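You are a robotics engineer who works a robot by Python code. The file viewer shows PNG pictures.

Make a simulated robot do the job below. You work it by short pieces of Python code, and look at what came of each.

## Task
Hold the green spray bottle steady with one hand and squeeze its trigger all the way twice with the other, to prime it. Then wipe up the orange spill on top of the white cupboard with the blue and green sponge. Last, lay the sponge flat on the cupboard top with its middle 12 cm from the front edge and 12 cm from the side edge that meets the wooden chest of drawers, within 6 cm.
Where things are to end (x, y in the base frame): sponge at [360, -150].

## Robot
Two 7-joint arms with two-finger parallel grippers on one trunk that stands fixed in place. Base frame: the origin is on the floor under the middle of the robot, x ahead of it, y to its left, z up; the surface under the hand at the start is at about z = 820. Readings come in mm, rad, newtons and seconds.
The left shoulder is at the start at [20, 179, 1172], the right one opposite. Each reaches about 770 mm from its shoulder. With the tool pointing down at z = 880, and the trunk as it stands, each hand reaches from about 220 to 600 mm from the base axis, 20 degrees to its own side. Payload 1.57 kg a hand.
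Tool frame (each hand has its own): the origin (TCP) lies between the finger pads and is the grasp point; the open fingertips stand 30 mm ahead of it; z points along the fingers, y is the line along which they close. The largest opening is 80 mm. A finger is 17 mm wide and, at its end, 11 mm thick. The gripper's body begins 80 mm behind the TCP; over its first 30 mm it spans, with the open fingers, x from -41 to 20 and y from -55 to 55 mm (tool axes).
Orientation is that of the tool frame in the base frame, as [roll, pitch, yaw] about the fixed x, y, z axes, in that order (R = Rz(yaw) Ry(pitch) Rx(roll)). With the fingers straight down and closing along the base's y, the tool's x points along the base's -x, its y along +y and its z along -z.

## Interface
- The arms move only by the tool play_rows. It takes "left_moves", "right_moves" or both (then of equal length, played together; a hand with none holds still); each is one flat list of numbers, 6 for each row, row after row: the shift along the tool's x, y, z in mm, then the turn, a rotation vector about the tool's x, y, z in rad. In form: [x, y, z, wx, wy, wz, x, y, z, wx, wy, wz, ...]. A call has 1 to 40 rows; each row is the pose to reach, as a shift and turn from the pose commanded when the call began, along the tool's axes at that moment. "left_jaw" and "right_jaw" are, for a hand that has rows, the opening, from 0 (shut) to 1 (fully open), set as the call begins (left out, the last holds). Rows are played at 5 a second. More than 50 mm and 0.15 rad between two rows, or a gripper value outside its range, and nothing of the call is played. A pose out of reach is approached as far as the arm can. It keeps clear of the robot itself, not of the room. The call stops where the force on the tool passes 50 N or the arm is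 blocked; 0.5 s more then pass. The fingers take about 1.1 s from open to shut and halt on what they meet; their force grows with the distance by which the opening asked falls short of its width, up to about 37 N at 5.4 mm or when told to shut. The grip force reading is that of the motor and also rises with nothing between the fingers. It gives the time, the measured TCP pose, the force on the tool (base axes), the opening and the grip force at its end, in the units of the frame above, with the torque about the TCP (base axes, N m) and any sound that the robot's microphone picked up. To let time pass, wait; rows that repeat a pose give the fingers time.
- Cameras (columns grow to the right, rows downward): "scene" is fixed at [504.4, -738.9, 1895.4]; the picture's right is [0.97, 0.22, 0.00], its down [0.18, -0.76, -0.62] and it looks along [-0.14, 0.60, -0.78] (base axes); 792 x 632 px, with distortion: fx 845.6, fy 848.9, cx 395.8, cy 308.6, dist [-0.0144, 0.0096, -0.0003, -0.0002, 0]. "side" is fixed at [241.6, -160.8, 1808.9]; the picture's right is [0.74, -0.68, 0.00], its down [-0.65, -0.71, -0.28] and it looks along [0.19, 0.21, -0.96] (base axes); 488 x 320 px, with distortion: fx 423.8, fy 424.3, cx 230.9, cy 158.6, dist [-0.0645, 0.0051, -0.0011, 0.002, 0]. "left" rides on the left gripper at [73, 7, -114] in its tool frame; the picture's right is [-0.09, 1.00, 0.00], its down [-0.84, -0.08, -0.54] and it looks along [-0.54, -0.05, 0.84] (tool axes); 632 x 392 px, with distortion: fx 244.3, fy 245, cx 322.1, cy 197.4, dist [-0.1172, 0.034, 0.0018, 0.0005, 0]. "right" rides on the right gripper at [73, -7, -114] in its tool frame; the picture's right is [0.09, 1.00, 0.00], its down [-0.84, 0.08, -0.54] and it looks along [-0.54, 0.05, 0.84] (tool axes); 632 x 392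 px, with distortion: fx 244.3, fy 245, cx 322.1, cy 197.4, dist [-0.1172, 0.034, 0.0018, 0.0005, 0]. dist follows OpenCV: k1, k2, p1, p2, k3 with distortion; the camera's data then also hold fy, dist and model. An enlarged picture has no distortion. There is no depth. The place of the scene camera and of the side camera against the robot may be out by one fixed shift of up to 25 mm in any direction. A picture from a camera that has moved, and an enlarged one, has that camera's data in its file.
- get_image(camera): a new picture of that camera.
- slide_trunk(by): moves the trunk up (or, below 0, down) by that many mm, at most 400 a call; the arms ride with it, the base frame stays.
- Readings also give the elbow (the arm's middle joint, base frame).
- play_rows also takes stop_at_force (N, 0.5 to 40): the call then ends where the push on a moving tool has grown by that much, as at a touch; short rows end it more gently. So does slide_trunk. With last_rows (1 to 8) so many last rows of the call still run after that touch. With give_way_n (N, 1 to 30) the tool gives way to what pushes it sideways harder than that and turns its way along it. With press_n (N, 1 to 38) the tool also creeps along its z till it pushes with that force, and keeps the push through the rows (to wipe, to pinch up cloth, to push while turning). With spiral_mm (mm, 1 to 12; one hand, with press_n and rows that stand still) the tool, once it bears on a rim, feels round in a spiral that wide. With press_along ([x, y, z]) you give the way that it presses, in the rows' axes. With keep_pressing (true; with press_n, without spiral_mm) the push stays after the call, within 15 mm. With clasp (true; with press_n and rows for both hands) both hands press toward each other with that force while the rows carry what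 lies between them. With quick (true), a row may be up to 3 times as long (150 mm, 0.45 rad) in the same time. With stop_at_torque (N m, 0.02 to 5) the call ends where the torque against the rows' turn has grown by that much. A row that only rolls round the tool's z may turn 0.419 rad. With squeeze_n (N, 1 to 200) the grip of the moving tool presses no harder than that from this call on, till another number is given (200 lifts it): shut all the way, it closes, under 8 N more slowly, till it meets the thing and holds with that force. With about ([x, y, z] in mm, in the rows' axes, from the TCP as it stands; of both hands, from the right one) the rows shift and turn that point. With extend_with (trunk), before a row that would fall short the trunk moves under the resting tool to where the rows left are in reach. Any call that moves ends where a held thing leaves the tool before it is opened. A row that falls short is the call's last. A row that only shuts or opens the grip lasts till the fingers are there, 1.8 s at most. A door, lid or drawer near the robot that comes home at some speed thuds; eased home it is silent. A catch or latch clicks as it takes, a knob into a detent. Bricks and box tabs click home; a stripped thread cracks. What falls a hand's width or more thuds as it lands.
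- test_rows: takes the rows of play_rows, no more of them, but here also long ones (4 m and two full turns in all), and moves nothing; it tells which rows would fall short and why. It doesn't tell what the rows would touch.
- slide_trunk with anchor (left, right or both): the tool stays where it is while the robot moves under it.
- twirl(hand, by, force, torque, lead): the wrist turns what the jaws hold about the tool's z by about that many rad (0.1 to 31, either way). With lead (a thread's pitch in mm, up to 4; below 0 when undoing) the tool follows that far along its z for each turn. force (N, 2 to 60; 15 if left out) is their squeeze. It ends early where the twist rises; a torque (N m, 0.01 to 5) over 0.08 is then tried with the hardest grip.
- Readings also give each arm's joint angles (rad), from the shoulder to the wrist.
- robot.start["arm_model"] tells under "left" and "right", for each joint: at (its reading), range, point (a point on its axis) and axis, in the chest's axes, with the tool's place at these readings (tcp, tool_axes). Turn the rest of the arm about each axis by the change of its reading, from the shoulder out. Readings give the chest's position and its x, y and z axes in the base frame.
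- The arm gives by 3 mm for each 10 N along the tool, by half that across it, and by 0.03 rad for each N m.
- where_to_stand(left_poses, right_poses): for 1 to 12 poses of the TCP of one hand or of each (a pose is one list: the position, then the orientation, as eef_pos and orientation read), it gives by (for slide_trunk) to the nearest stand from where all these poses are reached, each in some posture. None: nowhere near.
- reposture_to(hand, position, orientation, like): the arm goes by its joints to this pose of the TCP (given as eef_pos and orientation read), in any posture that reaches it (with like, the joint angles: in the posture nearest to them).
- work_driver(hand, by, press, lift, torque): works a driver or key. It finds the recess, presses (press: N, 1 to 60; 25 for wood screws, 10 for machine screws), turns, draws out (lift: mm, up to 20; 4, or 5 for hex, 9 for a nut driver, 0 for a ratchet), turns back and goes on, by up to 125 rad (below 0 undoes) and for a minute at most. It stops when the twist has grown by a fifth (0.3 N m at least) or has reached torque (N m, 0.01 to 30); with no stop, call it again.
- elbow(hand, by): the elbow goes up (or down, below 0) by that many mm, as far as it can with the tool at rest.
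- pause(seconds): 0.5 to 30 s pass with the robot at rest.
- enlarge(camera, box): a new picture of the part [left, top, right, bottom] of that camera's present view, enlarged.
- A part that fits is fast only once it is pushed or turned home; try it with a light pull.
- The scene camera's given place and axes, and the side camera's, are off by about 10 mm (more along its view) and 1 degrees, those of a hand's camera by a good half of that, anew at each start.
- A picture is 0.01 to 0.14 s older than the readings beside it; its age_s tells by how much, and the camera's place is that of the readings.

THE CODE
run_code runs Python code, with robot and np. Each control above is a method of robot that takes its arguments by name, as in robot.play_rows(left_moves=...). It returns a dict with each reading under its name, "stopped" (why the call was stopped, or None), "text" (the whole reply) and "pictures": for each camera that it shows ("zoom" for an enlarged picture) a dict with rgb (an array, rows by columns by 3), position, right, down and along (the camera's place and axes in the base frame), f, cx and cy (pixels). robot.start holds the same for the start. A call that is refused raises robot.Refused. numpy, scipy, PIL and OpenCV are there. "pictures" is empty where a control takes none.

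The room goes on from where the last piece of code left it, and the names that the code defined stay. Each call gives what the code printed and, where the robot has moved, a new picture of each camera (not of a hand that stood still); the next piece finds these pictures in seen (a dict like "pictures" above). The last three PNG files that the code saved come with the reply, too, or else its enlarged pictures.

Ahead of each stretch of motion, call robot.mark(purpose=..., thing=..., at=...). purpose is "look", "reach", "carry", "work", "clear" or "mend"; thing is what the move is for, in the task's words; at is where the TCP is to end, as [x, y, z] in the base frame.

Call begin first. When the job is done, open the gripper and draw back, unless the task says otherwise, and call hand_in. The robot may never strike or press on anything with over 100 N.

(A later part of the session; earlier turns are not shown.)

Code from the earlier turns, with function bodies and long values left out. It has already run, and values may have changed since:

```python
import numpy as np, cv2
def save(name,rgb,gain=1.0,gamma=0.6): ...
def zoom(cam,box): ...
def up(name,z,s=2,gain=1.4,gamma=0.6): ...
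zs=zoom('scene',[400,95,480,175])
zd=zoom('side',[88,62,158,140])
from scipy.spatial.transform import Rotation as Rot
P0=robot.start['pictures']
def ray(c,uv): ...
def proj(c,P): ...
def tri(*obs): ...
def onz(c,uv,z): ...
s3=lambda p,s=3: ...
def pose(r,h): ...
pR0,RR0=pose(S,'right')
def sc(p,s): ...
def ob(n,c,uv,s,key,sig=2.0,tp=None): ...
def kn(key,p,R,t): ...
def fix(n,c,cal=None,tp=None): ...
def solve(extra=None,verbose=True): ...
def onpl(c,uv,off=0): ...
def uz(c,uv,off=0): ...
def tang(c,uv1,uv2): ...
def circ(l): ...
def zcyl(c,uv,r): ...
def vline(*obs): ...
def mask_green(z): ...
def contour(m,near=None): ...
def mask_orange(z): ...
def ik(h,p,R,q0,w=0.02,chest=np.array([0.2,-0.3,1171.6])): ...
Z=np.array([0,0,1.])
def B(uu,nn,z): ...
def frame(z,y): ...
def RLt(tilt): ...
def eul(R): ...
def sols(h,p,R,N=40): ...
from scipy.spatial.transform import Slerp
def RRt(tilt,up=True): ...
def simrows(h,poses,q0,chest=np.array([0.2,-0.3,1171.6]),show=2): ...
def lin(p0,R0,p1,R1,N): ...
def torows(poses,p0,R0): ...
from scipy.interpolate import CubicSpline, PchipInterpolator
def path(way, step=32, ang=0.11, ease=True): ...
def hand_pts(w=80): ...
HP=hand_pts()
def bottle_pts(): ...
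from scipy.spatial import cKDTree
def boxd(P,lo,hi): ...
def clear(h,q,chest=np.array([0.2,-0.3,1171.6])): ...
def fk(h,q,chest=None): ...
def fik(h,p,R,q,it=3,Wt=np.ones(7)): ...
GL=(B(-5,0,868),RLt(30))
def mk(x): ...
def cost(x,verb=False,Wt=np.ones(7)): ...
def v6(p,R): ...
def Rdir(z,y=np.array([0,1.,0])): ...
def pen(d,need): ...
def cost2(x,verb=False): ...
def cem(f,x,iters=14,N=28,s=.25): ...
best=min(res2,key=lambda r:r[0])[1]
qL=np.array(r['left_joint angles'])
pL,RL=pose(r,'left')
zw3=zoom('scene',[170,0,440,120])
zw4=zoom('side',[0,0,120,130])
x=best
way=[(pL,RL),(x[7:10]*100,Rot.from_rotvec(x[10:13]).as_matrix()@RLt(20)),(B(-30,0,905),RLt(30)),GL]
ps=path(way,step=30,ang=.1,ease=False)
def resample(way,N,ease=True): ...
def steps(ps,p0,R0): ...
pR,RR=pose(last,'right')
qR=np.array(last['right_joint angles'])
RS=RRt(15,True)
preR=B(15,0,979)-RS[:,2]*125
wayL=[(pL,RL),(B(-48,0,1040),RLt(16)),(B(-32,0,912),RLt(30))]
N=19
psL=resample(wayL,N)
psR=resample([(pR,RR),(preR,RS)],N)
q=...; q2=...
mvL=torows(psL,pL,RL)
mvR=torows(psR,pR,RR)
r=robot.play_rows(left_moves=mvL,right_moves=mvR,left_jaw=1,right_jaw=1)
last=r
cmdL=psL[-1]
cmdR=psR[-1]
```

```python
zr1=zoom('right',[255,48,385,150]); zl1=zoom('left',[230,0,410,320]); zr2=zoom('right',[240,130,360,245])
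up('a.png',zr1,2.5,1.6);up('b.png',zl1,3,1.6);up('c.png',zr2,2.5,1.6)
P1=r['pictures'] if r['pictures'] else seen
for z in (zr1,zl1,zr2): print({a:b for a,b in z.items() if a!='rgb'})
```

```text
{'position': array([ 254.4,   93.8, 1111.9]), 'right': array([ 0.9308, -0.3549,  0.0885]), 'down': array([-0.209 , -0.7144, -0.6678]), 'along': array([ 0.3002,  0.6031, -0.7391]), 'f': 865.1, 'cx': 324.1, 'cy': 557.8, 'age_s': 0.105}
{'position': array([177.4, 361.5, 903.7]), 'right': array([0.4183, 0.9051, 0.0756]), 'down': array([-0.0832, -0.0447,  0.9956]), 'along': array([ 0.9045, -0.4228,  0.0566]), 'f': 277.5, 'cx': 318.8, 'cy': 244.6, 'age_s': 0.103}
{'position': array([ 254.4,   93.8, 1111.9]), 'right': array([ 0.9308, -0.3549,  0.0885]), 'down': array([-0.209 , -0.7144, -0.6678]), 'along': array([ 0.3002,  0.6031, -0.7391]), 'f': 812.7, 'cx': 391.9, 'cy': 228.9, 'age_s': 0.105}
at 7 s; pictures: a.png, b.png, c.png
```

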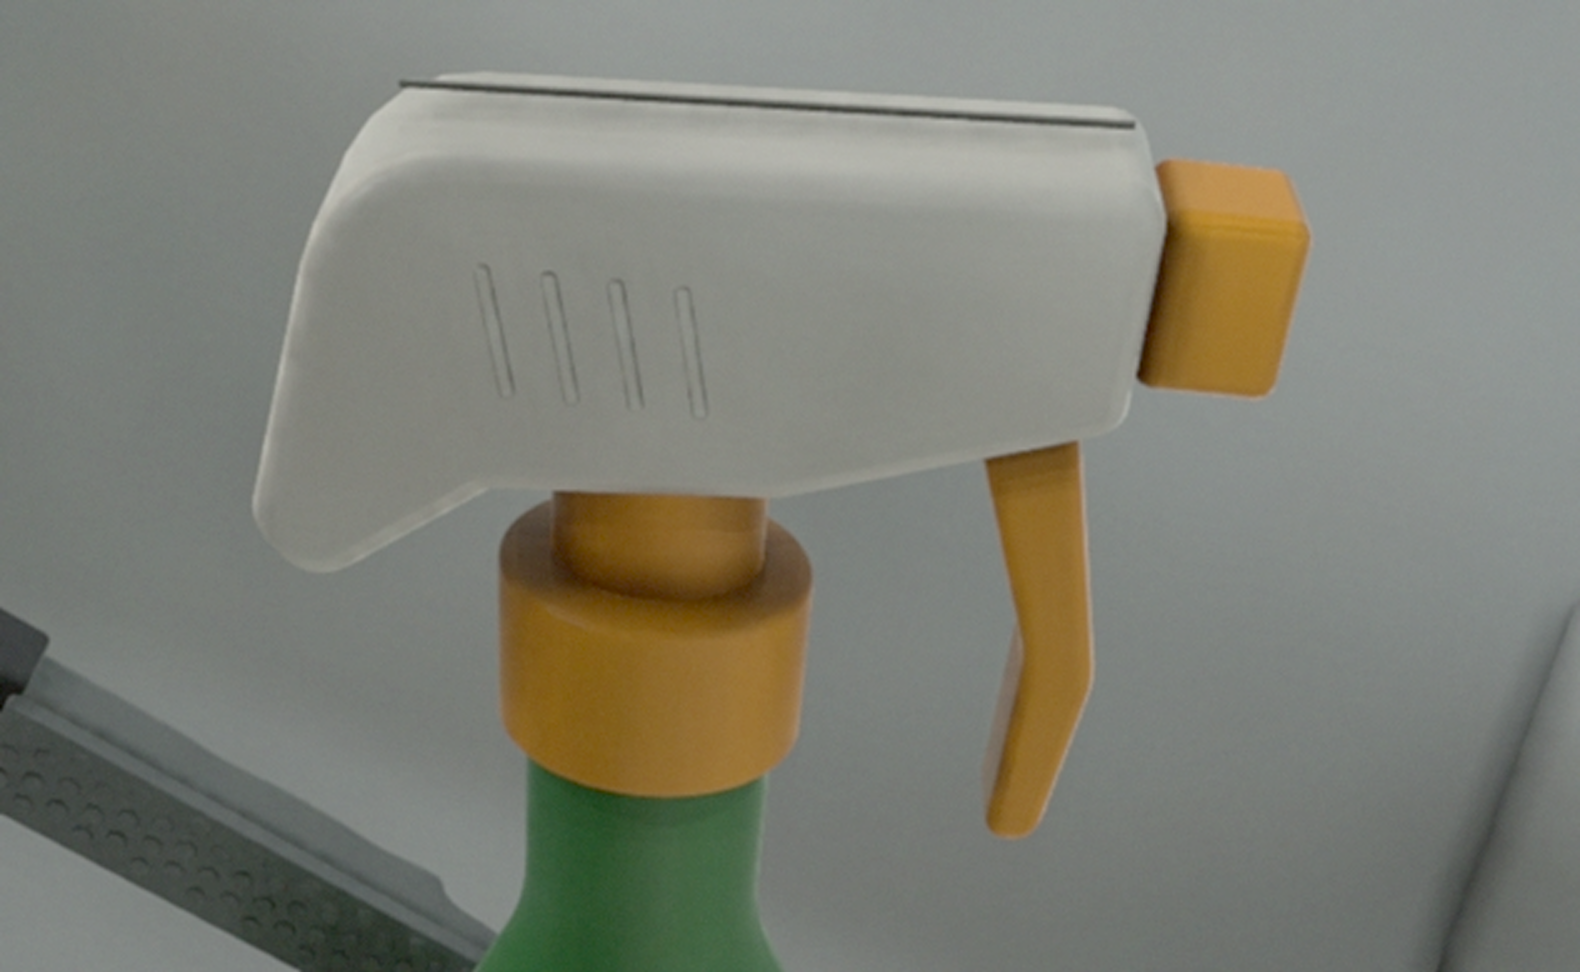

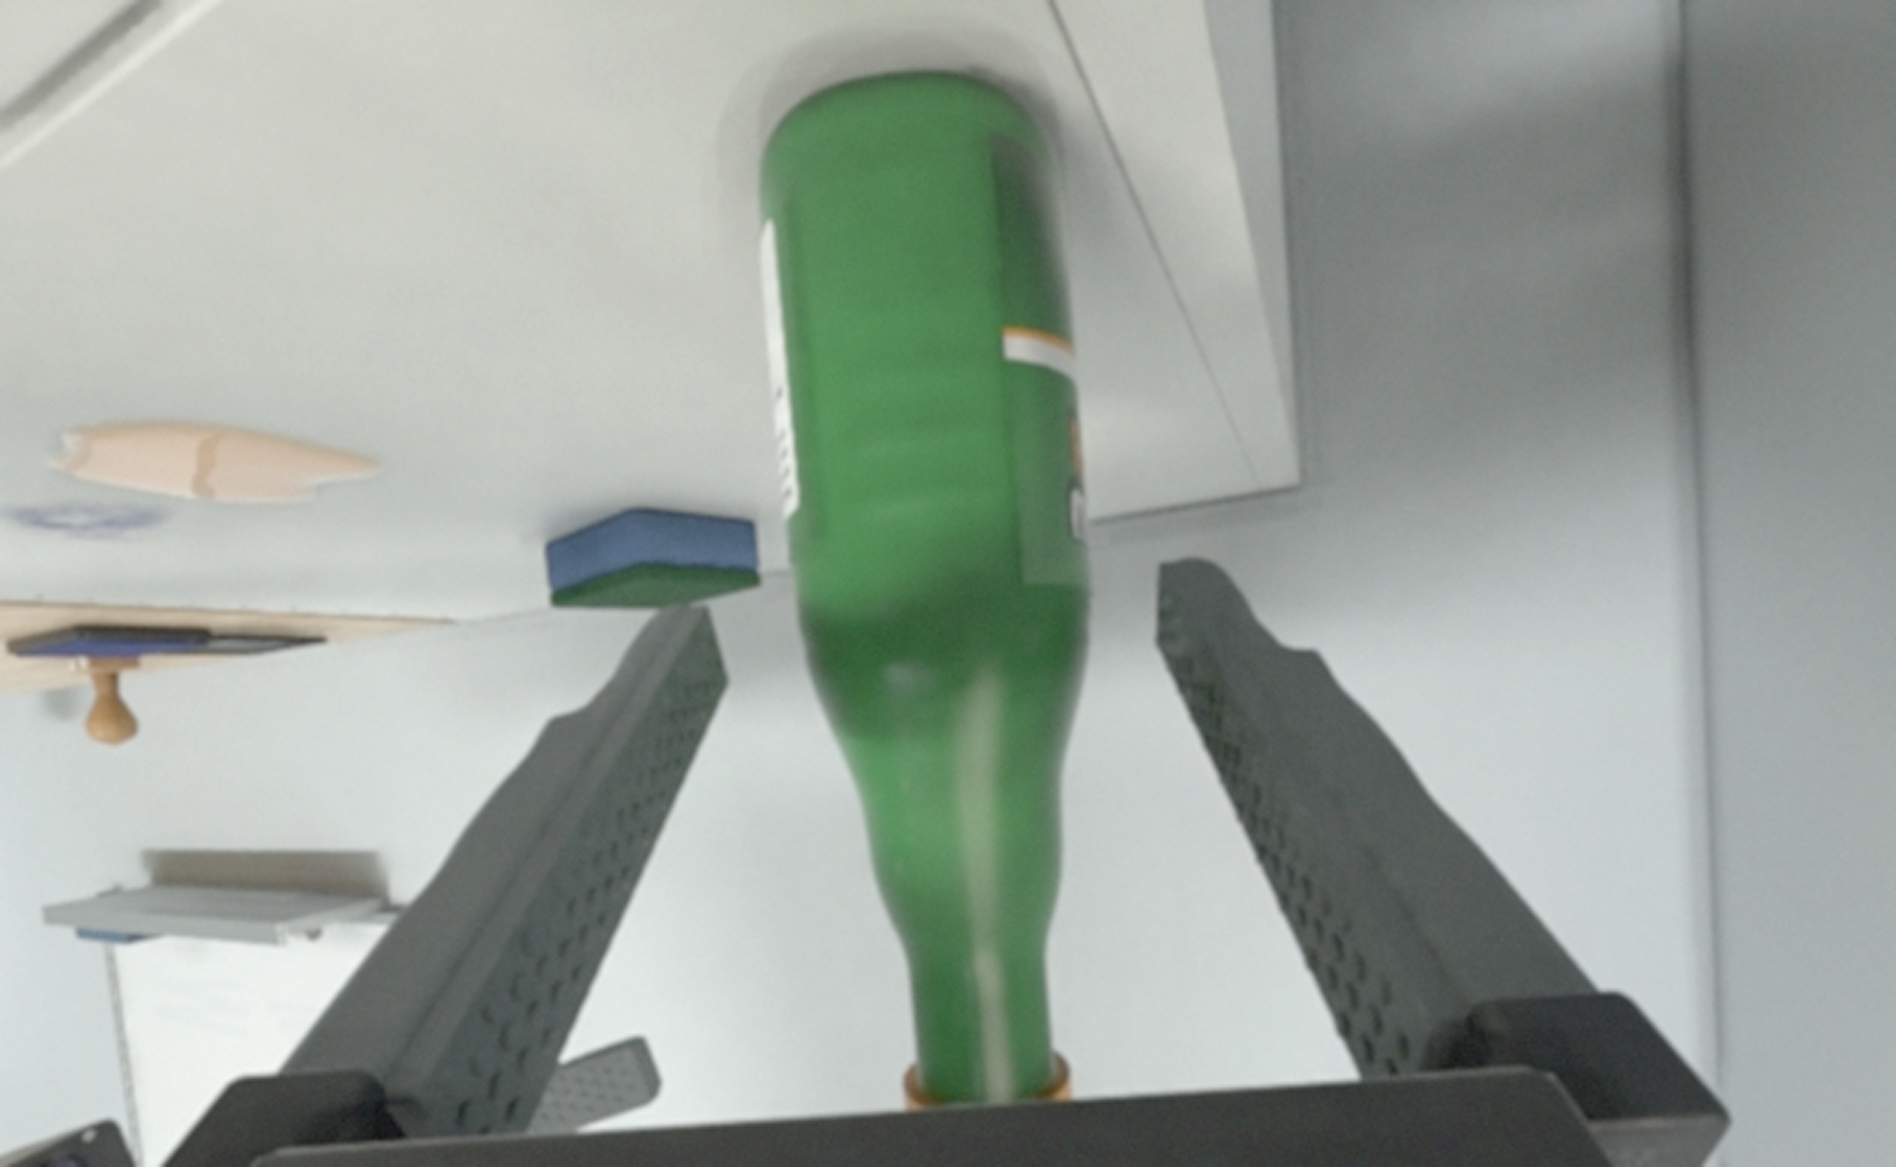

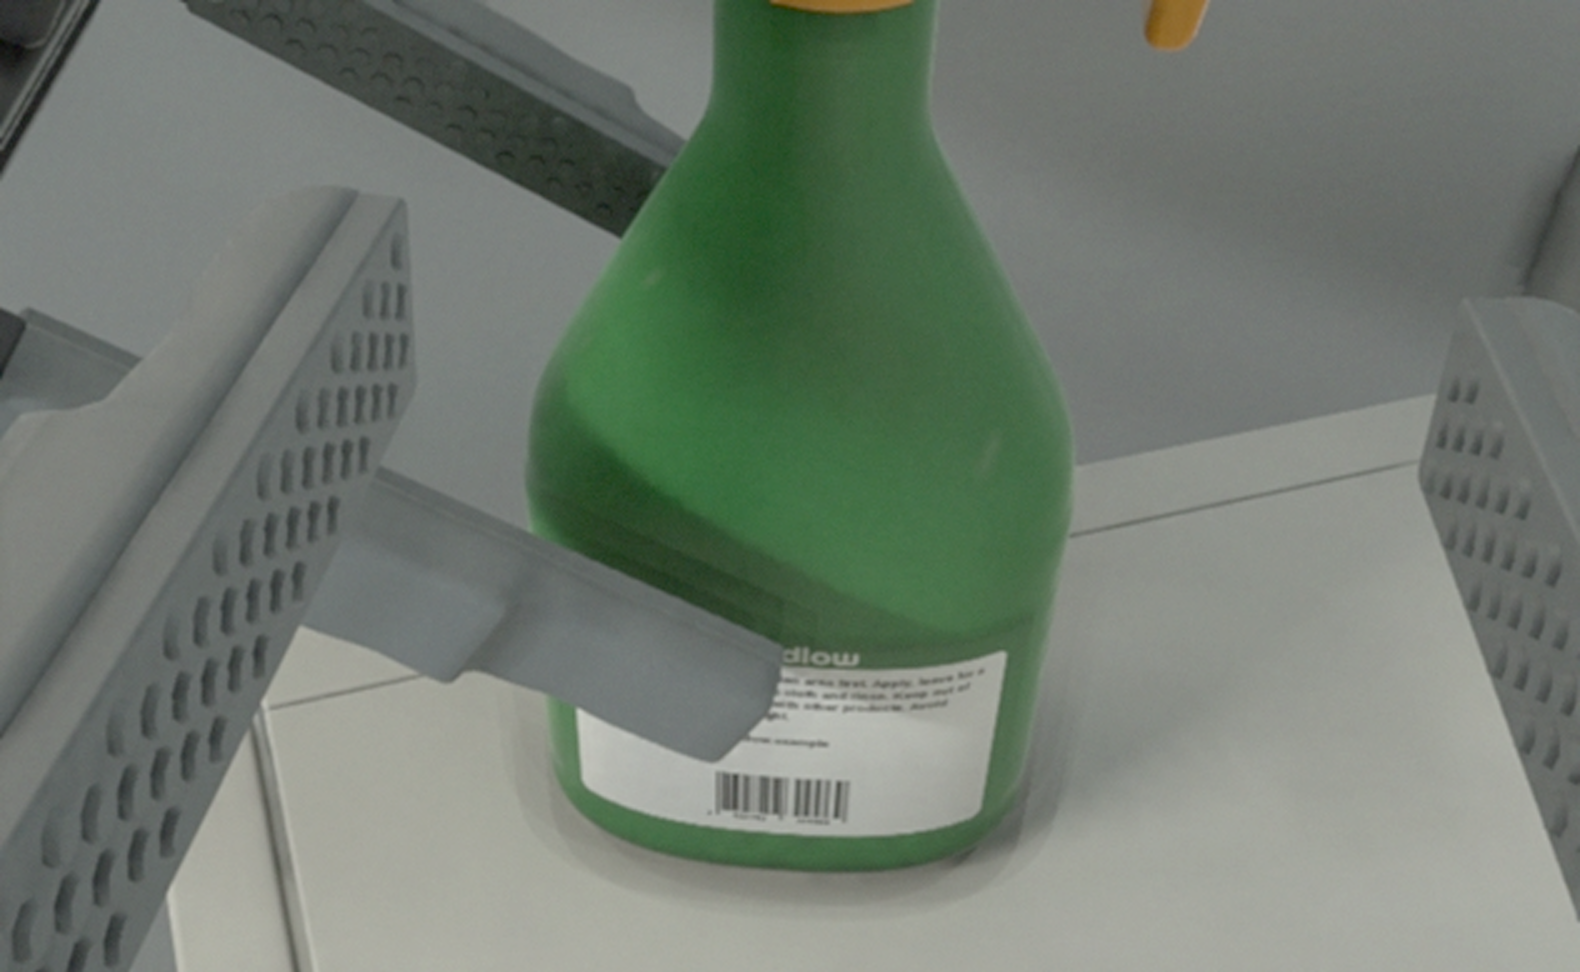

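```python
ob('right',zr1,(401,83),2.5,'lineb',3);ob('right',zr1,(1134,125),2.5,'linef',3)
for key,l in {'rib1':[('scene',zs,(211,170),1),('side',zd,(524,380),3),('right',zr1,(482,266),2.5)],
              'rib4':[('scene',zs,(297,252),1),('side',zd,(659,369),3),('right',zr1,(700,415),2.5)],
              'labTR':[('side',zd,(1014,681),3),('right',zr2,(1006,652),2.5)],
              'labBR':[('side',zd,(1052,757),3),('right',zr2,(980,808),2.5)],
              'labBL':[('side',zd,(742,870),3),('right',zr2,(583,783),2.5),('left',zl1,(770,220),3)],
              'T_flseam':[('right',zr2,(269,709),2.5)],'T_bl':[('left',zl1,(1299,485),3)]}.items():
    for nm,c,uv,s in l: ob(nm,c,uv,s,key,3.5)
PTS=solve()
Zs=fix('scene',zs);Zd=fix('side',zd);Zr=fix('right',zr1);ZL=fix('left',zl1);Zr2=fix('right',zr2)
b,f=PTS['lineb'],PTS['linef'];uu=(f-b);print(np.degrees(np.arctan2(uu[1],uu[0])), np.degrees(np.arctan2(*(PTS['labBR']-PTS['labBL'])[[1,0]])))
s25=lambda p:sc(p,2.5)
col=circ([(Zs,(228,330),(390,335)),(Zd,sc((583,450),3),sc((768,385),3)),(Zr,s25((500,640)),s25((808,640))),(ZL,sc((905,1085),3),sc((1071,1080),3))]);print(col)
for nm,c,a1,a2 in (('left body',ZL,sc((772,300),3),sc((1070,300),3)),('left body hi',ZL,sc((790,530),3),sc((1087,530),3)),('left neck',ZL,sc((912,1000),3),sc((1047,1000),3)),('right body',Zr2,s25((552,720)),s25((1035,720))),('right collar',Zr,s25((500,640)),s25((808,640)))):
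    print(nm,[round(d-m@col[:2],1) for m,d in tang(c,a1,a2)])
```

```text
cost 24.021162636146293 zt 820.6915187294651 shift [ 1.1  8.7 -8. ] screw [  4.8 -55.  -71.4]
scene [ 2.38380e+00  3.65600e-01  1.28527e+01 -1.02000e-02  3.10000e-03
  3.50000e-03]
side [-6.95710e+00 -7.28280e+00  1.54392e+01  1.70000e-03  4.00000e-04
  6.40000e-03]
left [ 2.6534e+00  2.3544e+00  9.9705e+00 -5.0000e-04  6.2000e-03  8.2000e-03]
right [ 2.5403  1.4788  5.1015 -0.0061  0.0088 -0.0098]
T_bl [642.2 348.  820.7]
T_blseam [641.8 330.8 820.7]
T_br [ 642.7 -265.2  820.7]
T_flseam [246.2 329.2 820.7]
T_notch [360.8  53.  820.5]
T_stain [336.6 -57.8 820.9]
fl [226.3 346.1 817.4]
labBL [292.4 287.7 836.7]
labBR [352.1 264.7 835.7]
labTR [352.1 264.6 875.9]
lineb [ 306.4  305.2 1038.7]
linef [ 366.9  280.9 1042.2]
nozzle [ 383.4  273.3 1031.5]
rib1 [ 309.7  290.5 1028.9]
rib4 [ 328.3  283.4 1017.7]
big left T_notch [-1.7  1.1]
-21.860427473465467 -21.037010264477463
[328.31784358 294.95089063   8.24703307]
left body [np.float64(-26.7), np.float64(26.3)]
left body hi [np.float64(-27.3), np.float64(26.3)]
left neck [np.float64(-13.0), np.float64(12.5)]
right body [np.float64(38.7), np.float64(-41.8)]
right collar [np.float64(15.5), np.float64(-16.8)]
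at 7 s; pictures: none, as the robot has not moved
```

```python
col=circ([(Zs,(228,330),(390,335)),(Zd,sc((583,450),3),sc((768,385),3)),(Zr,s25((500,640)),s25((808,640))),(ZL,sc((1071,1080),3),sc((905,1085),3))]);print(col)
for nm,c,a1,a2 in (('left body',ZL,sc((772,300),3),sc((1070,300),3)),('left body hi',ZL,sc((790,530),3),sc((1087,530),3)),('left neck',ZL,sc((912,1000),3),sc((1047,1000),3)),('right body',Zr2,s25((552,720)),s25((1035,720))),('right collar',Zr,s25((500,640)),s25((808,640)))):
    print(nm,[round(d-m@col[:2],1) for m,d in tang(c,a1,a2)])
a=np.radians(-21.6);u=np.array([np.cos(a),np.sin(a),0]);n=np.cross(Z,u);AX=np.r_[col[:2],0]
def uz(c,uv,off=0):
    o,d=ray(c,uv);t=((AX+n*off-o)@n)/(d@n);p=o+t*d;return (round(float((p-AX)@u),1),round(float(p[2]),1))
print('line lateral',(b-AX)@n,(f-AX)@n)
print('trigger',[uz(Zr,s25(p),-6) for p in [(987,460),(1024,645),(988,815),(1012,836),(1040,822),(1093,675),(1078,443)]])
print('head',[uz(Zr,s25(p),-11) for p in [(254,505),(320,572),(487,490),(780,496),(1125,425)]])
ax=AX
print('collar',zcyl(Zr,s25((655,797)),16.2),zcyl(Zr,s25((655,632)),16.2))
print('neck end',uz(Zr,s25((523,890))),uz(Zr,s25((757,895))))
print('shoulder',uz(Zr2,s25((527,470))),uz(Zr2,s25((1075,470))))
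pL,RL=pose(last,'left');pR,RR=pose(last,'right')
def toB(p): return np.array([(p-AX)@u,(p-AX)@n,p[2]]).round(1)
print('left',toB(pL),toB(cmdL[0]),'right',toB(pR),toB(cmdR[0]))
GL=(B(-4,0,868),RLt(30));RS=RRt(15,True)
psL=resample([cmdL,GL],4);psR=resample([cmdR,(B(15,0,979),RS)],4)
print(robot.test_rows(left_moves=torows(psL+[GL],*cmdL),right_moves=torows(psR+[(B(7,0,979),RS)],*cmdR))['text'])
```

```text
[329.15021612 294.85550599  16.15773494]
left body [np.float64(-27.1), np.float64(26.2)]
left body hi [np.float64(-27.7), np.float64(26.2)]
left neck [np.float64(-13.3), np.float64(12.3)]
right body [np.float64(39.5), np.float64(-41.0)]
right collar [np.float64(16.3), np.float64(-16.0)]
line lateral 1.2699386284033571 0.9737215867979254
trigger [(31.1, 1014.2), (38.0, 995.6), (37.5, 975.3), (40.6, 972.9), (43.4, 975.0), (45.7, 993.1), (39.4, 1016.8)]
head [(-38.6, 1004.6), (-32.7, 998.4), (-16.3, 1008.5), (11.5, 1010.9), (42.7, 1021.1)]
collar [324.5 279.3 980.1] [323.6 279.6 998.6]
neck end (-13.9, 955.4) (13.4, 957.8)
shoulder (-40.8, 886.2) (40.1, 895.6)
left [-3.080e+01 -5.000e-01  9.108e+02] [-3.21e+01  7.00e-01  9.12e+02] right [  13.1 -123.9 1011. ] [  14.  -120.4 1011.4]
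every row is in reach
at 7 s; pictures: scene, side
```

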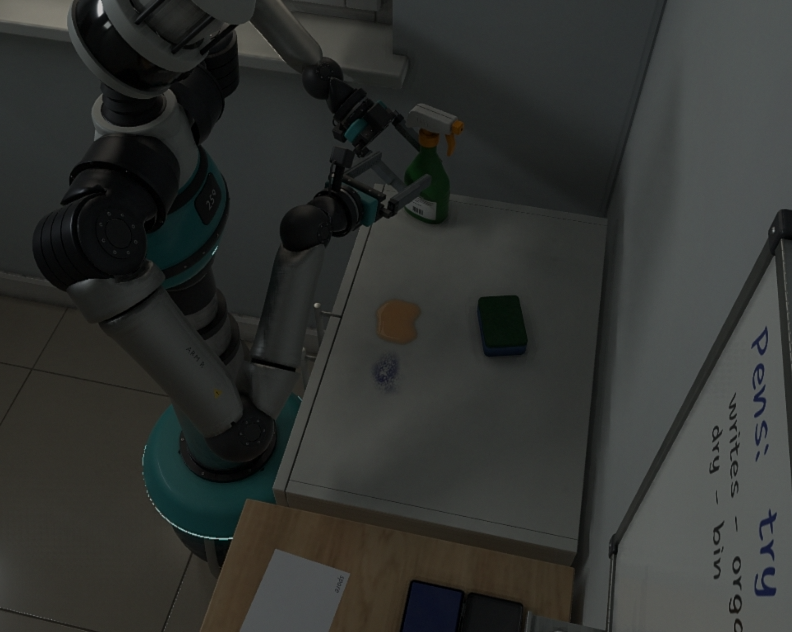

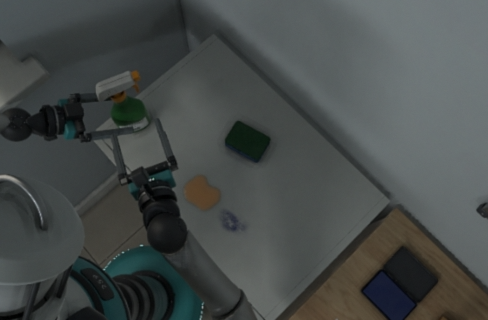

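```python
off=RR0.T@(P0['right']['position']-pR0);print(toB(zr1['position']-RR@off),off)
GL=(B(-4,-0.3,868),RLt(30))
psL=resample([cmdL,GL],4)
robot.mark(purpose='reach',thing='green spray bottle',at=[float(v) for v in GL[0].round()])
r=robot.play_rows(left_moves=torows(psL,*cmdL));last=r;cmdL=GL
print(toB(pose(r,'left')[0]),toB(pose(r,'right')[0]),r['stopped'],r['left_contact_force'],r['left_elbow'],r['left_joint angles'])
e=toB(pose(r,'left')[0])
if r['stopped'] is None and abs(e[1])<1.6 and np.linalg.norm(r['left_contact_force'])<2:
    robot.mark(purpose='work',thing='hold the green spray bottle steady',at=[float(v) for v in GL[0].round()])
    r=robot.play_rows(left_moves=[0]*6,left_jaw=0,squeeze_n=25);last=r
    print(r['text'])
```

```text
[  13.2 -122.9 1009.8] [  74.88843791   -7.38743445 -114.99564201]
[ -1.2  -1.3 868.9] [  13.4 -124.  1010.5] None [-1.1, -0.7, -0.8] [-17.3, 467.2, 1146.7] [1.641, 1.761, -2.506, 2.204, 2.103, 0.272, -0.995]
clock: 9.5
left_eef_pos: [327.8, 293.6, 869.0]
left_orientation: [3.136, 1.053, 2.758]
left_contact_force: [0.0, 0.5, 0.2]
left_mean force: [0.16, 0.43, -0.08]
left_moment: [-0.02, -0.01, 0.0]
left_width: 50.7
left_gripper_force: 21.8
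left_joint angles: [1.639, 1.759, -2.505, 2.206, 2.108, 0.278, -1.0]
left_elbow: [-18.6, 464.3, 1147.3]
right_eef_pos: [295.8, 174.7, 1010.6]
right_orientation: [3.14, -1.307, 1.187]
right_contact_force: [0.2, 0.7, 0.7]
right_mean force: [-0.33, 0.06, 0.08]
right_moment: [0.02, -0.02, 0.01]
right_width: 80.0
right_gripper_force: 0.1
right_joint angles: [0.592, 0.339, -1.129, 2.3, -2.768, 0.869, 0.386]
right_elbow: [186.3, -252.4, 944.5]
left joints allow a turn about the tool's z of: [2.094, -4.014]
trunk travel left (down, up): [-225.0, 345.0]
chest position: [-1.5, 0.4, 1172.2]
chest axes: [[1.0, 0.0, 0.0], [0.0, 1.0, -0.0001], [0.0, 0.0001, 1.0]]
at 10 s; pictures: scene, left, side
```

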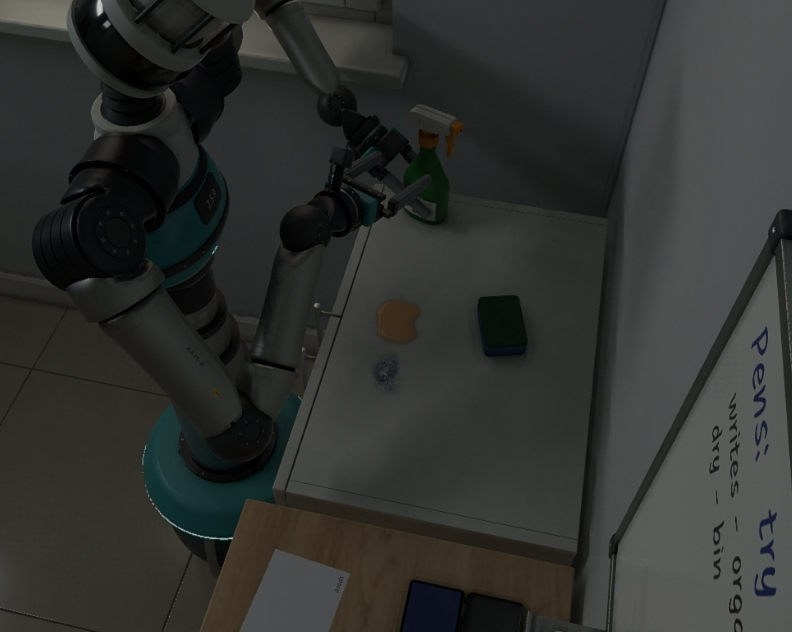

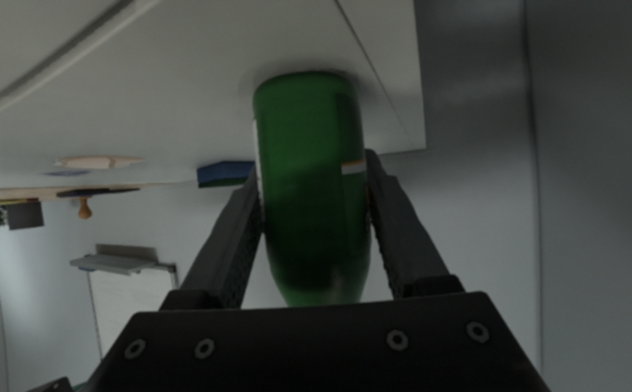

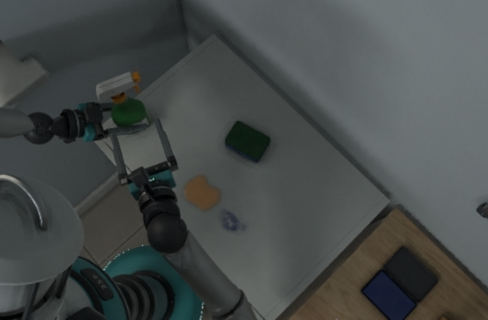

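```python
zr3=zoom('right',[255,48,385,150]);Zr=fix('right',zr3)
def omask(z):
    r_=z['rgb'].astype(float);return (r_[...,0]>1.6*r_[...,2])&(r_[...,0]>1.2*r_[...,1])
for z in (zr1,zr3):
    c=fix('right',z);m=omask(z);ys_,xs_=np.nonzero(m);k=(xs_>385)&(ys_>190)
    k2=(xs_<340)&(ys_>230)&(ys_<280)
    print(uz(c,(xs_[k].mean(),ys_[k].mean()),-6),uz(c,(xs_[k2].mean(),ys_[k2].mean()),0))
TR=(B(14.5,0,979),RS)
psR=resample([cmdR,TR],7)
robot.mark(purpose='reach',thing='trigger of the spray bottle',at=[float(v) for v in TR[0].round()])
r=robot.play_rows(right_moves=torows(psR,*cmdR));last=r;cmdR=TR
print(r['text']);print(toB(pose(r,'left')[0]),toB(pose(r,'right')[0]))
```

```text
(39.6, 996.1) (-0.3, 988.9)
(40.1, 995.3) (-0.0, 988.3)
clock: 11.3
left_eef_pos: [327.8, 293.6, 869.0]
left_orientation: [3.136, 1.053, 2.758]
left_contact_force: [0.1, 0.0, 0.0]
left_moment: [0.01, 0.04, 0.03]
left_width: 50.7
left_gripper_force: 21.5
left_joint angles: [1.637, 1.759, -2.503, 2.206, 2.11, 0.278, -1.0]
left_elbow: [-18.6, 464.3, 1147.3]
right_eef_pos: [340.6, 287.6, 977.9]
right_orientation: [3.137, -1.307, 1.198]
right_contact_force: [0.4, 0.5, 0.2]
right_moment: [0.0, -0.02, 0.0]
right_width: 80.0
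right_gripper_force: 0.1
right_joint angles: [0.668, -0.003, -1.206, 1.778, -2.805, 0.689, 0.323]
right_elbow: [206.4, -154.5, 950.2]
right joints allow a turn about the tool's z of: [0.698, -3.491]
trunk travel left (down, up): [-225.0, 345.0]
chest position: [-1.5, 0.3, 1172.1]
chest axes: [[1.0, 0.0, 0.0], [0.0, 1.0, 0.0], [0.0, 0.0, 1.0]]
[-8.00e-01 -1.70e+00  8.69e+02] [ 13.3  -2.5 977.9]
at 11 s; pictures: scene, right, side, 045_zoom.png
```

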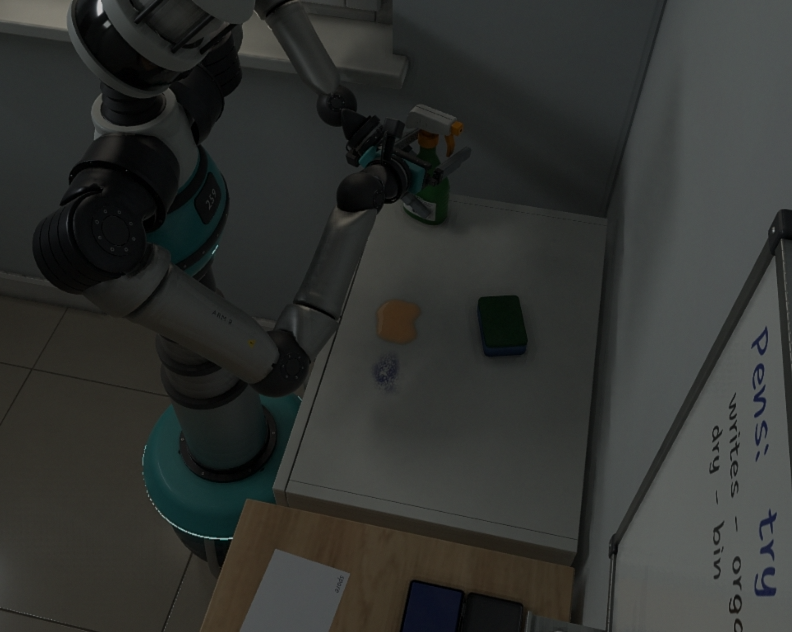

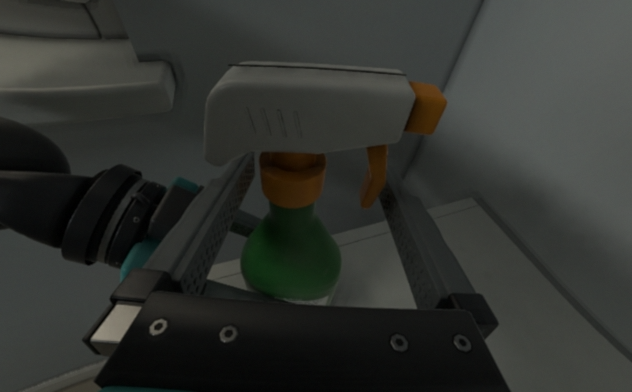

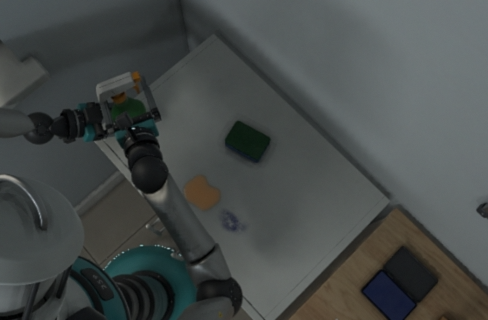

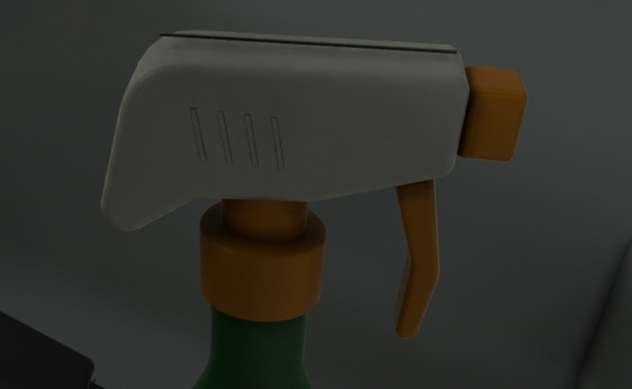

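```python
def rep(r):
    print('t',r['clock'],'stop',r['stopped'],'w',r['right_width'],'gF',r['right_gripper_force'],'R',toB(pose(r,'right')[0]),'FR',np.round([np.dot(r['right_contact_force'],v) for v in (u,n,Z)],1),'FL',np.round([np.dot(r['left_contact_force'],v) for v in (u,n,Z)],1),'ML',np.round([np.dot(r['left_moment'],v) for v in (u,n,Z)],2),'wL',r['left_width'],[l for l in r['text'].split('\n') if 'sound' in l.lower() or 'hear' in l.lower()])
def squeeze(ask,dc,nrows=2):
    global cmdR,last
    T=(cmdR[0]+dc*u,cmdR[1])
    ps=[(cmdR[0]+dc*u*(i+1)/nrows,cmdR[1]) for i in range(nrows)]
    r=robot.play_rows(right_moves=torows(ps,*cmdR),right_jaw=ask/80);cmdR=T;last=r;rep(r);return r
robot.mark(purpose='work',thing='squeeze the trigger, first time',at=[float(v) for v in B(7,-2,978).round()])
r=squeeze(52,-2.5)
zq=zoom('right',[230,90,430,230]);up('a.png',zq,2,1.7)
```

```text
t 12.6 stop None w 53.3 gF 10.9 R [  9.4  -2.7 976.8] FR [-2.5  0.3 -0.1] FL [ 2.7 -1.3  2. ] ML [0.   0.15 0.02] wL 50.7 ['heard: click']
at 13 s; pictures: scene, right, side, a.png
```

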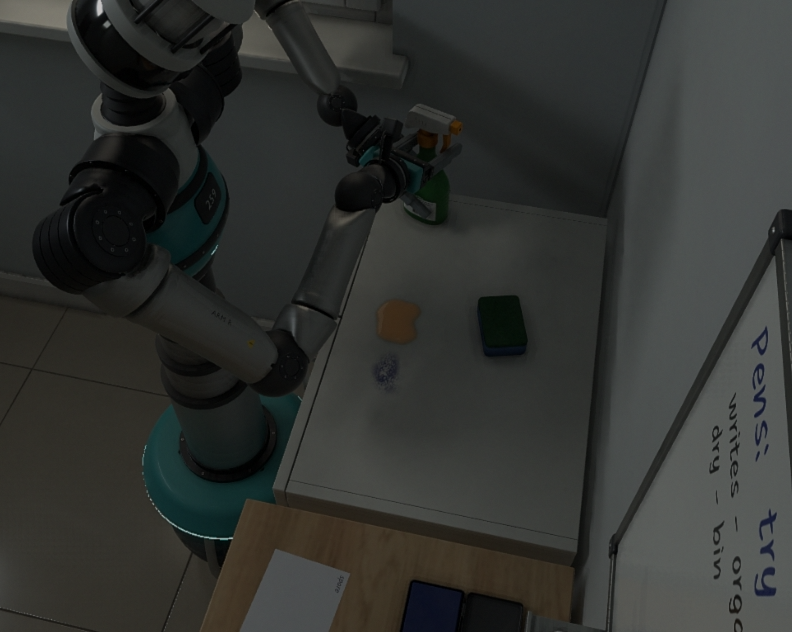

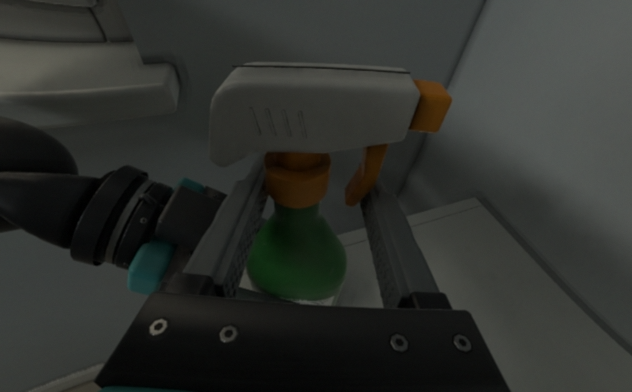

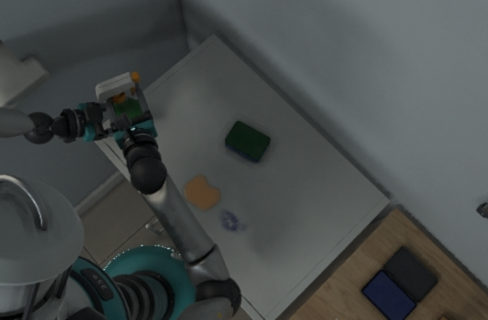

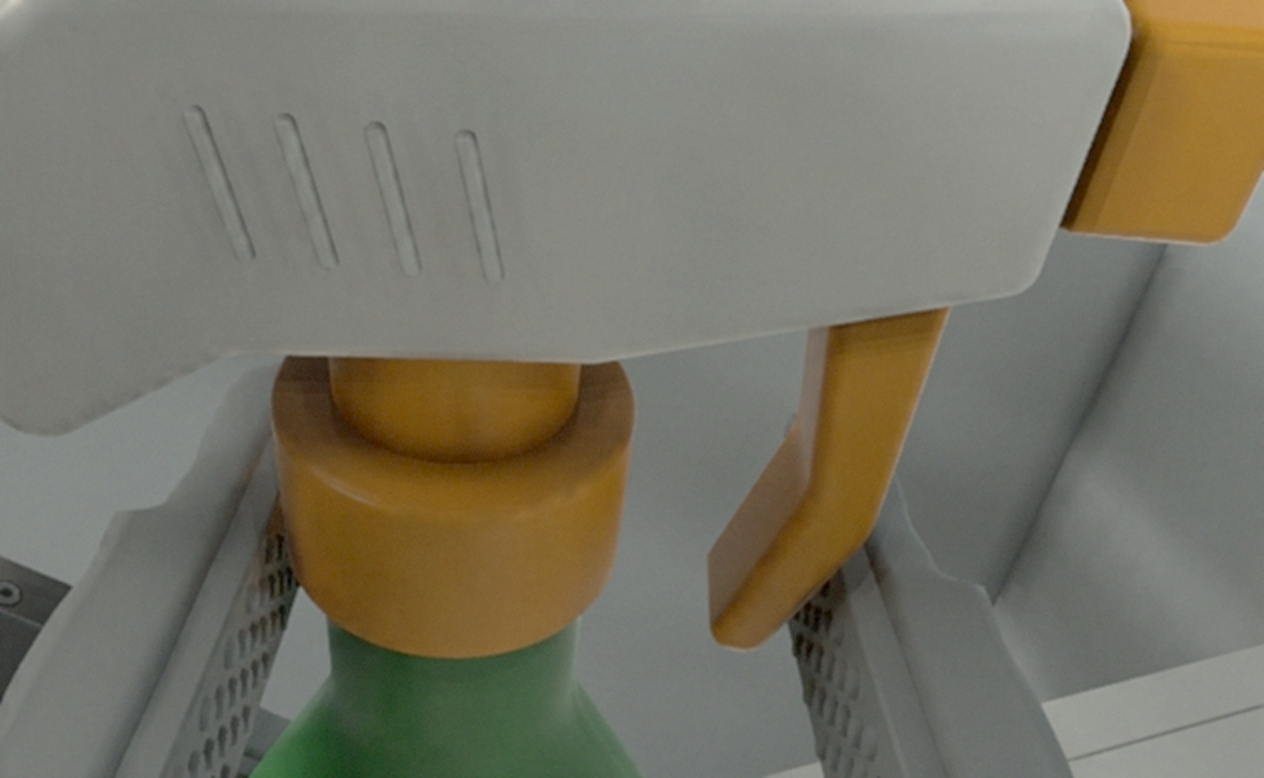

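```python
r=squeeze(46,-2.0)
zq2=zoom('right',[230,90,430,230]);up('a.png',zq2,2,1.7)
```

```text
t 13.4 stop None w 49.7 gF 22.5 R [  8.3  -2.4 978.5] FR [-3.2 -0.8  0.3] FL [3.  0.3 0.5] ML [-0.18 -0.02 -0.31] wL 50.7 []
at 13 s; pictures: scene, right, side, a.png
```

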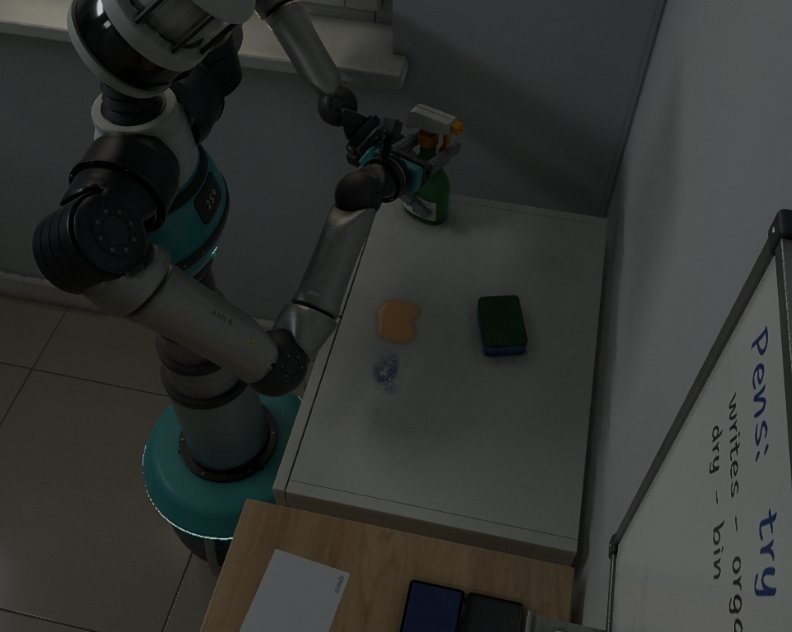

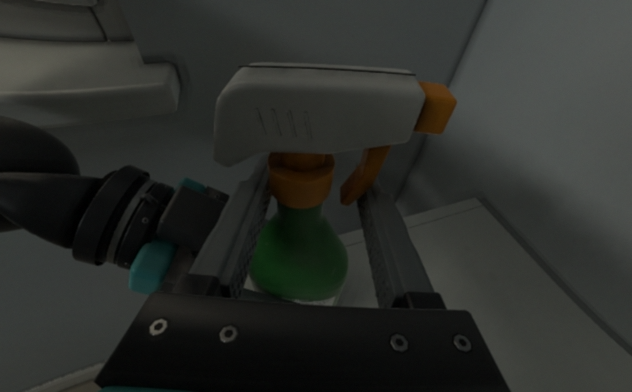

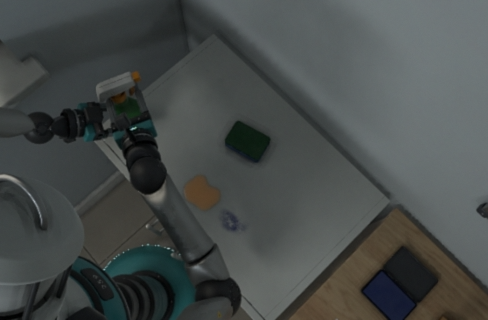

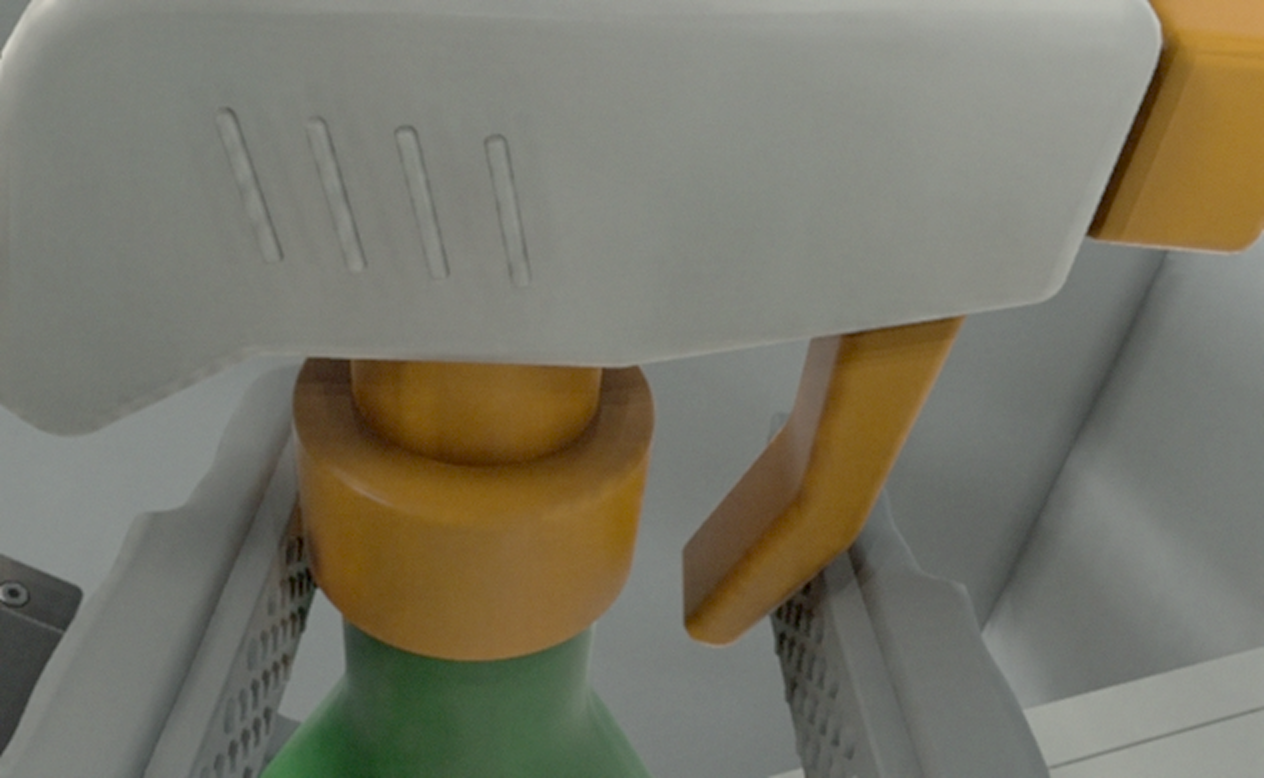

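```python
r=squeeze(41,-1.2)
zq3=zoom('right',[230,90,430,230]);up('a.png',zq3,2,1.7)
```

```text
t 14.0 stop None w 49.2 gF 36.4 R [  8.1  -2.3 978.5] FR [-2.1  0.7  0.6] FL [ 1.5 -0.4  0.2] ML [0.09 0.06 0.11] wL 50.7 []
at 14 s; pictures: scene, side, a.png
```

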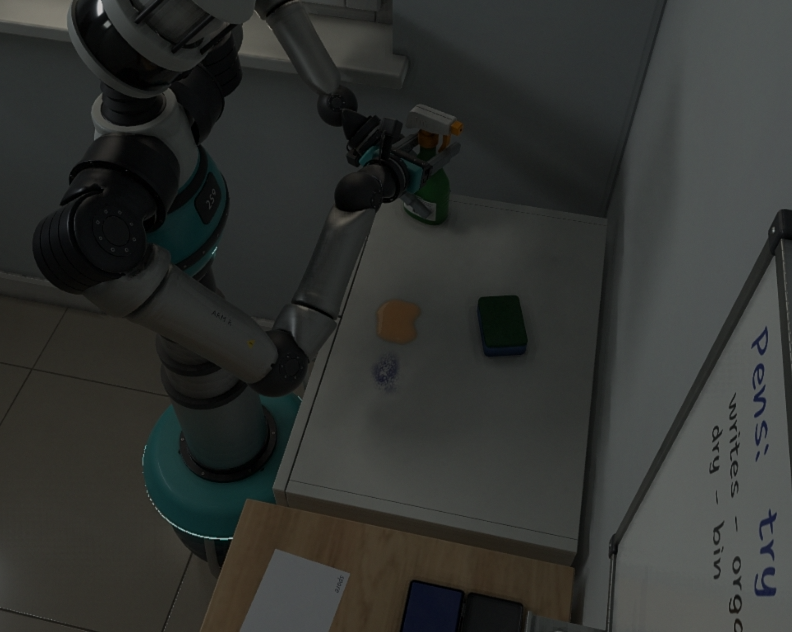

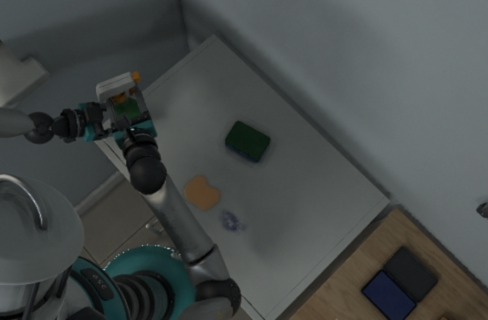

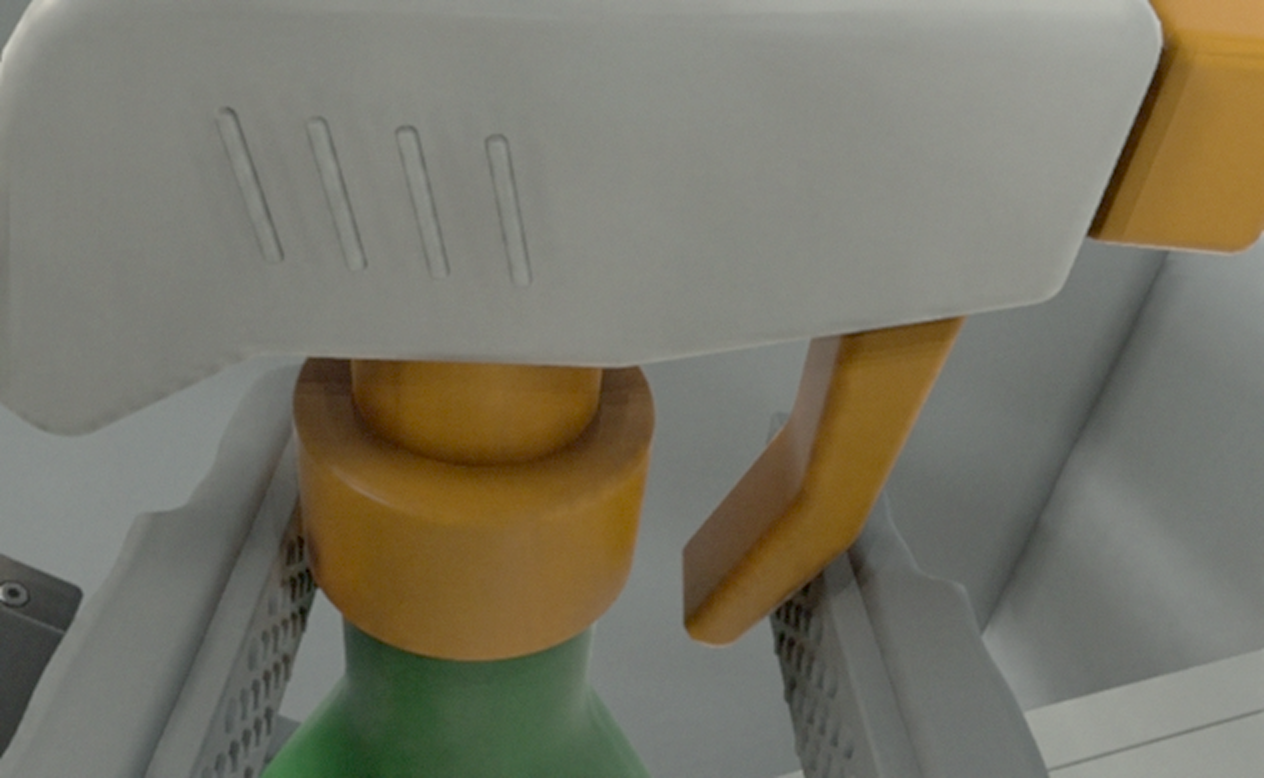

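```python
robot.mark(purpose='work',thing='let the trigger spring back',at=[float(v) for v in B(11.5,-2,978).round()])
r=squeeze(77,3.7,2)
zq4=zoom('right',[230,90,430,230]);up('a.png',zq4,2,1.7)
```

```text
t 14.9 stop None w 77.2 gF 0.0 R [ 11.8  -1.5 980.3] FR [ 1.   0.8 -0.3] FL [-0.4 -0.4  1.8] ML [-0.03  0.05 -0.01] wL 50.7 []
at 15 s; pictures: scene, right, side, a.png
```

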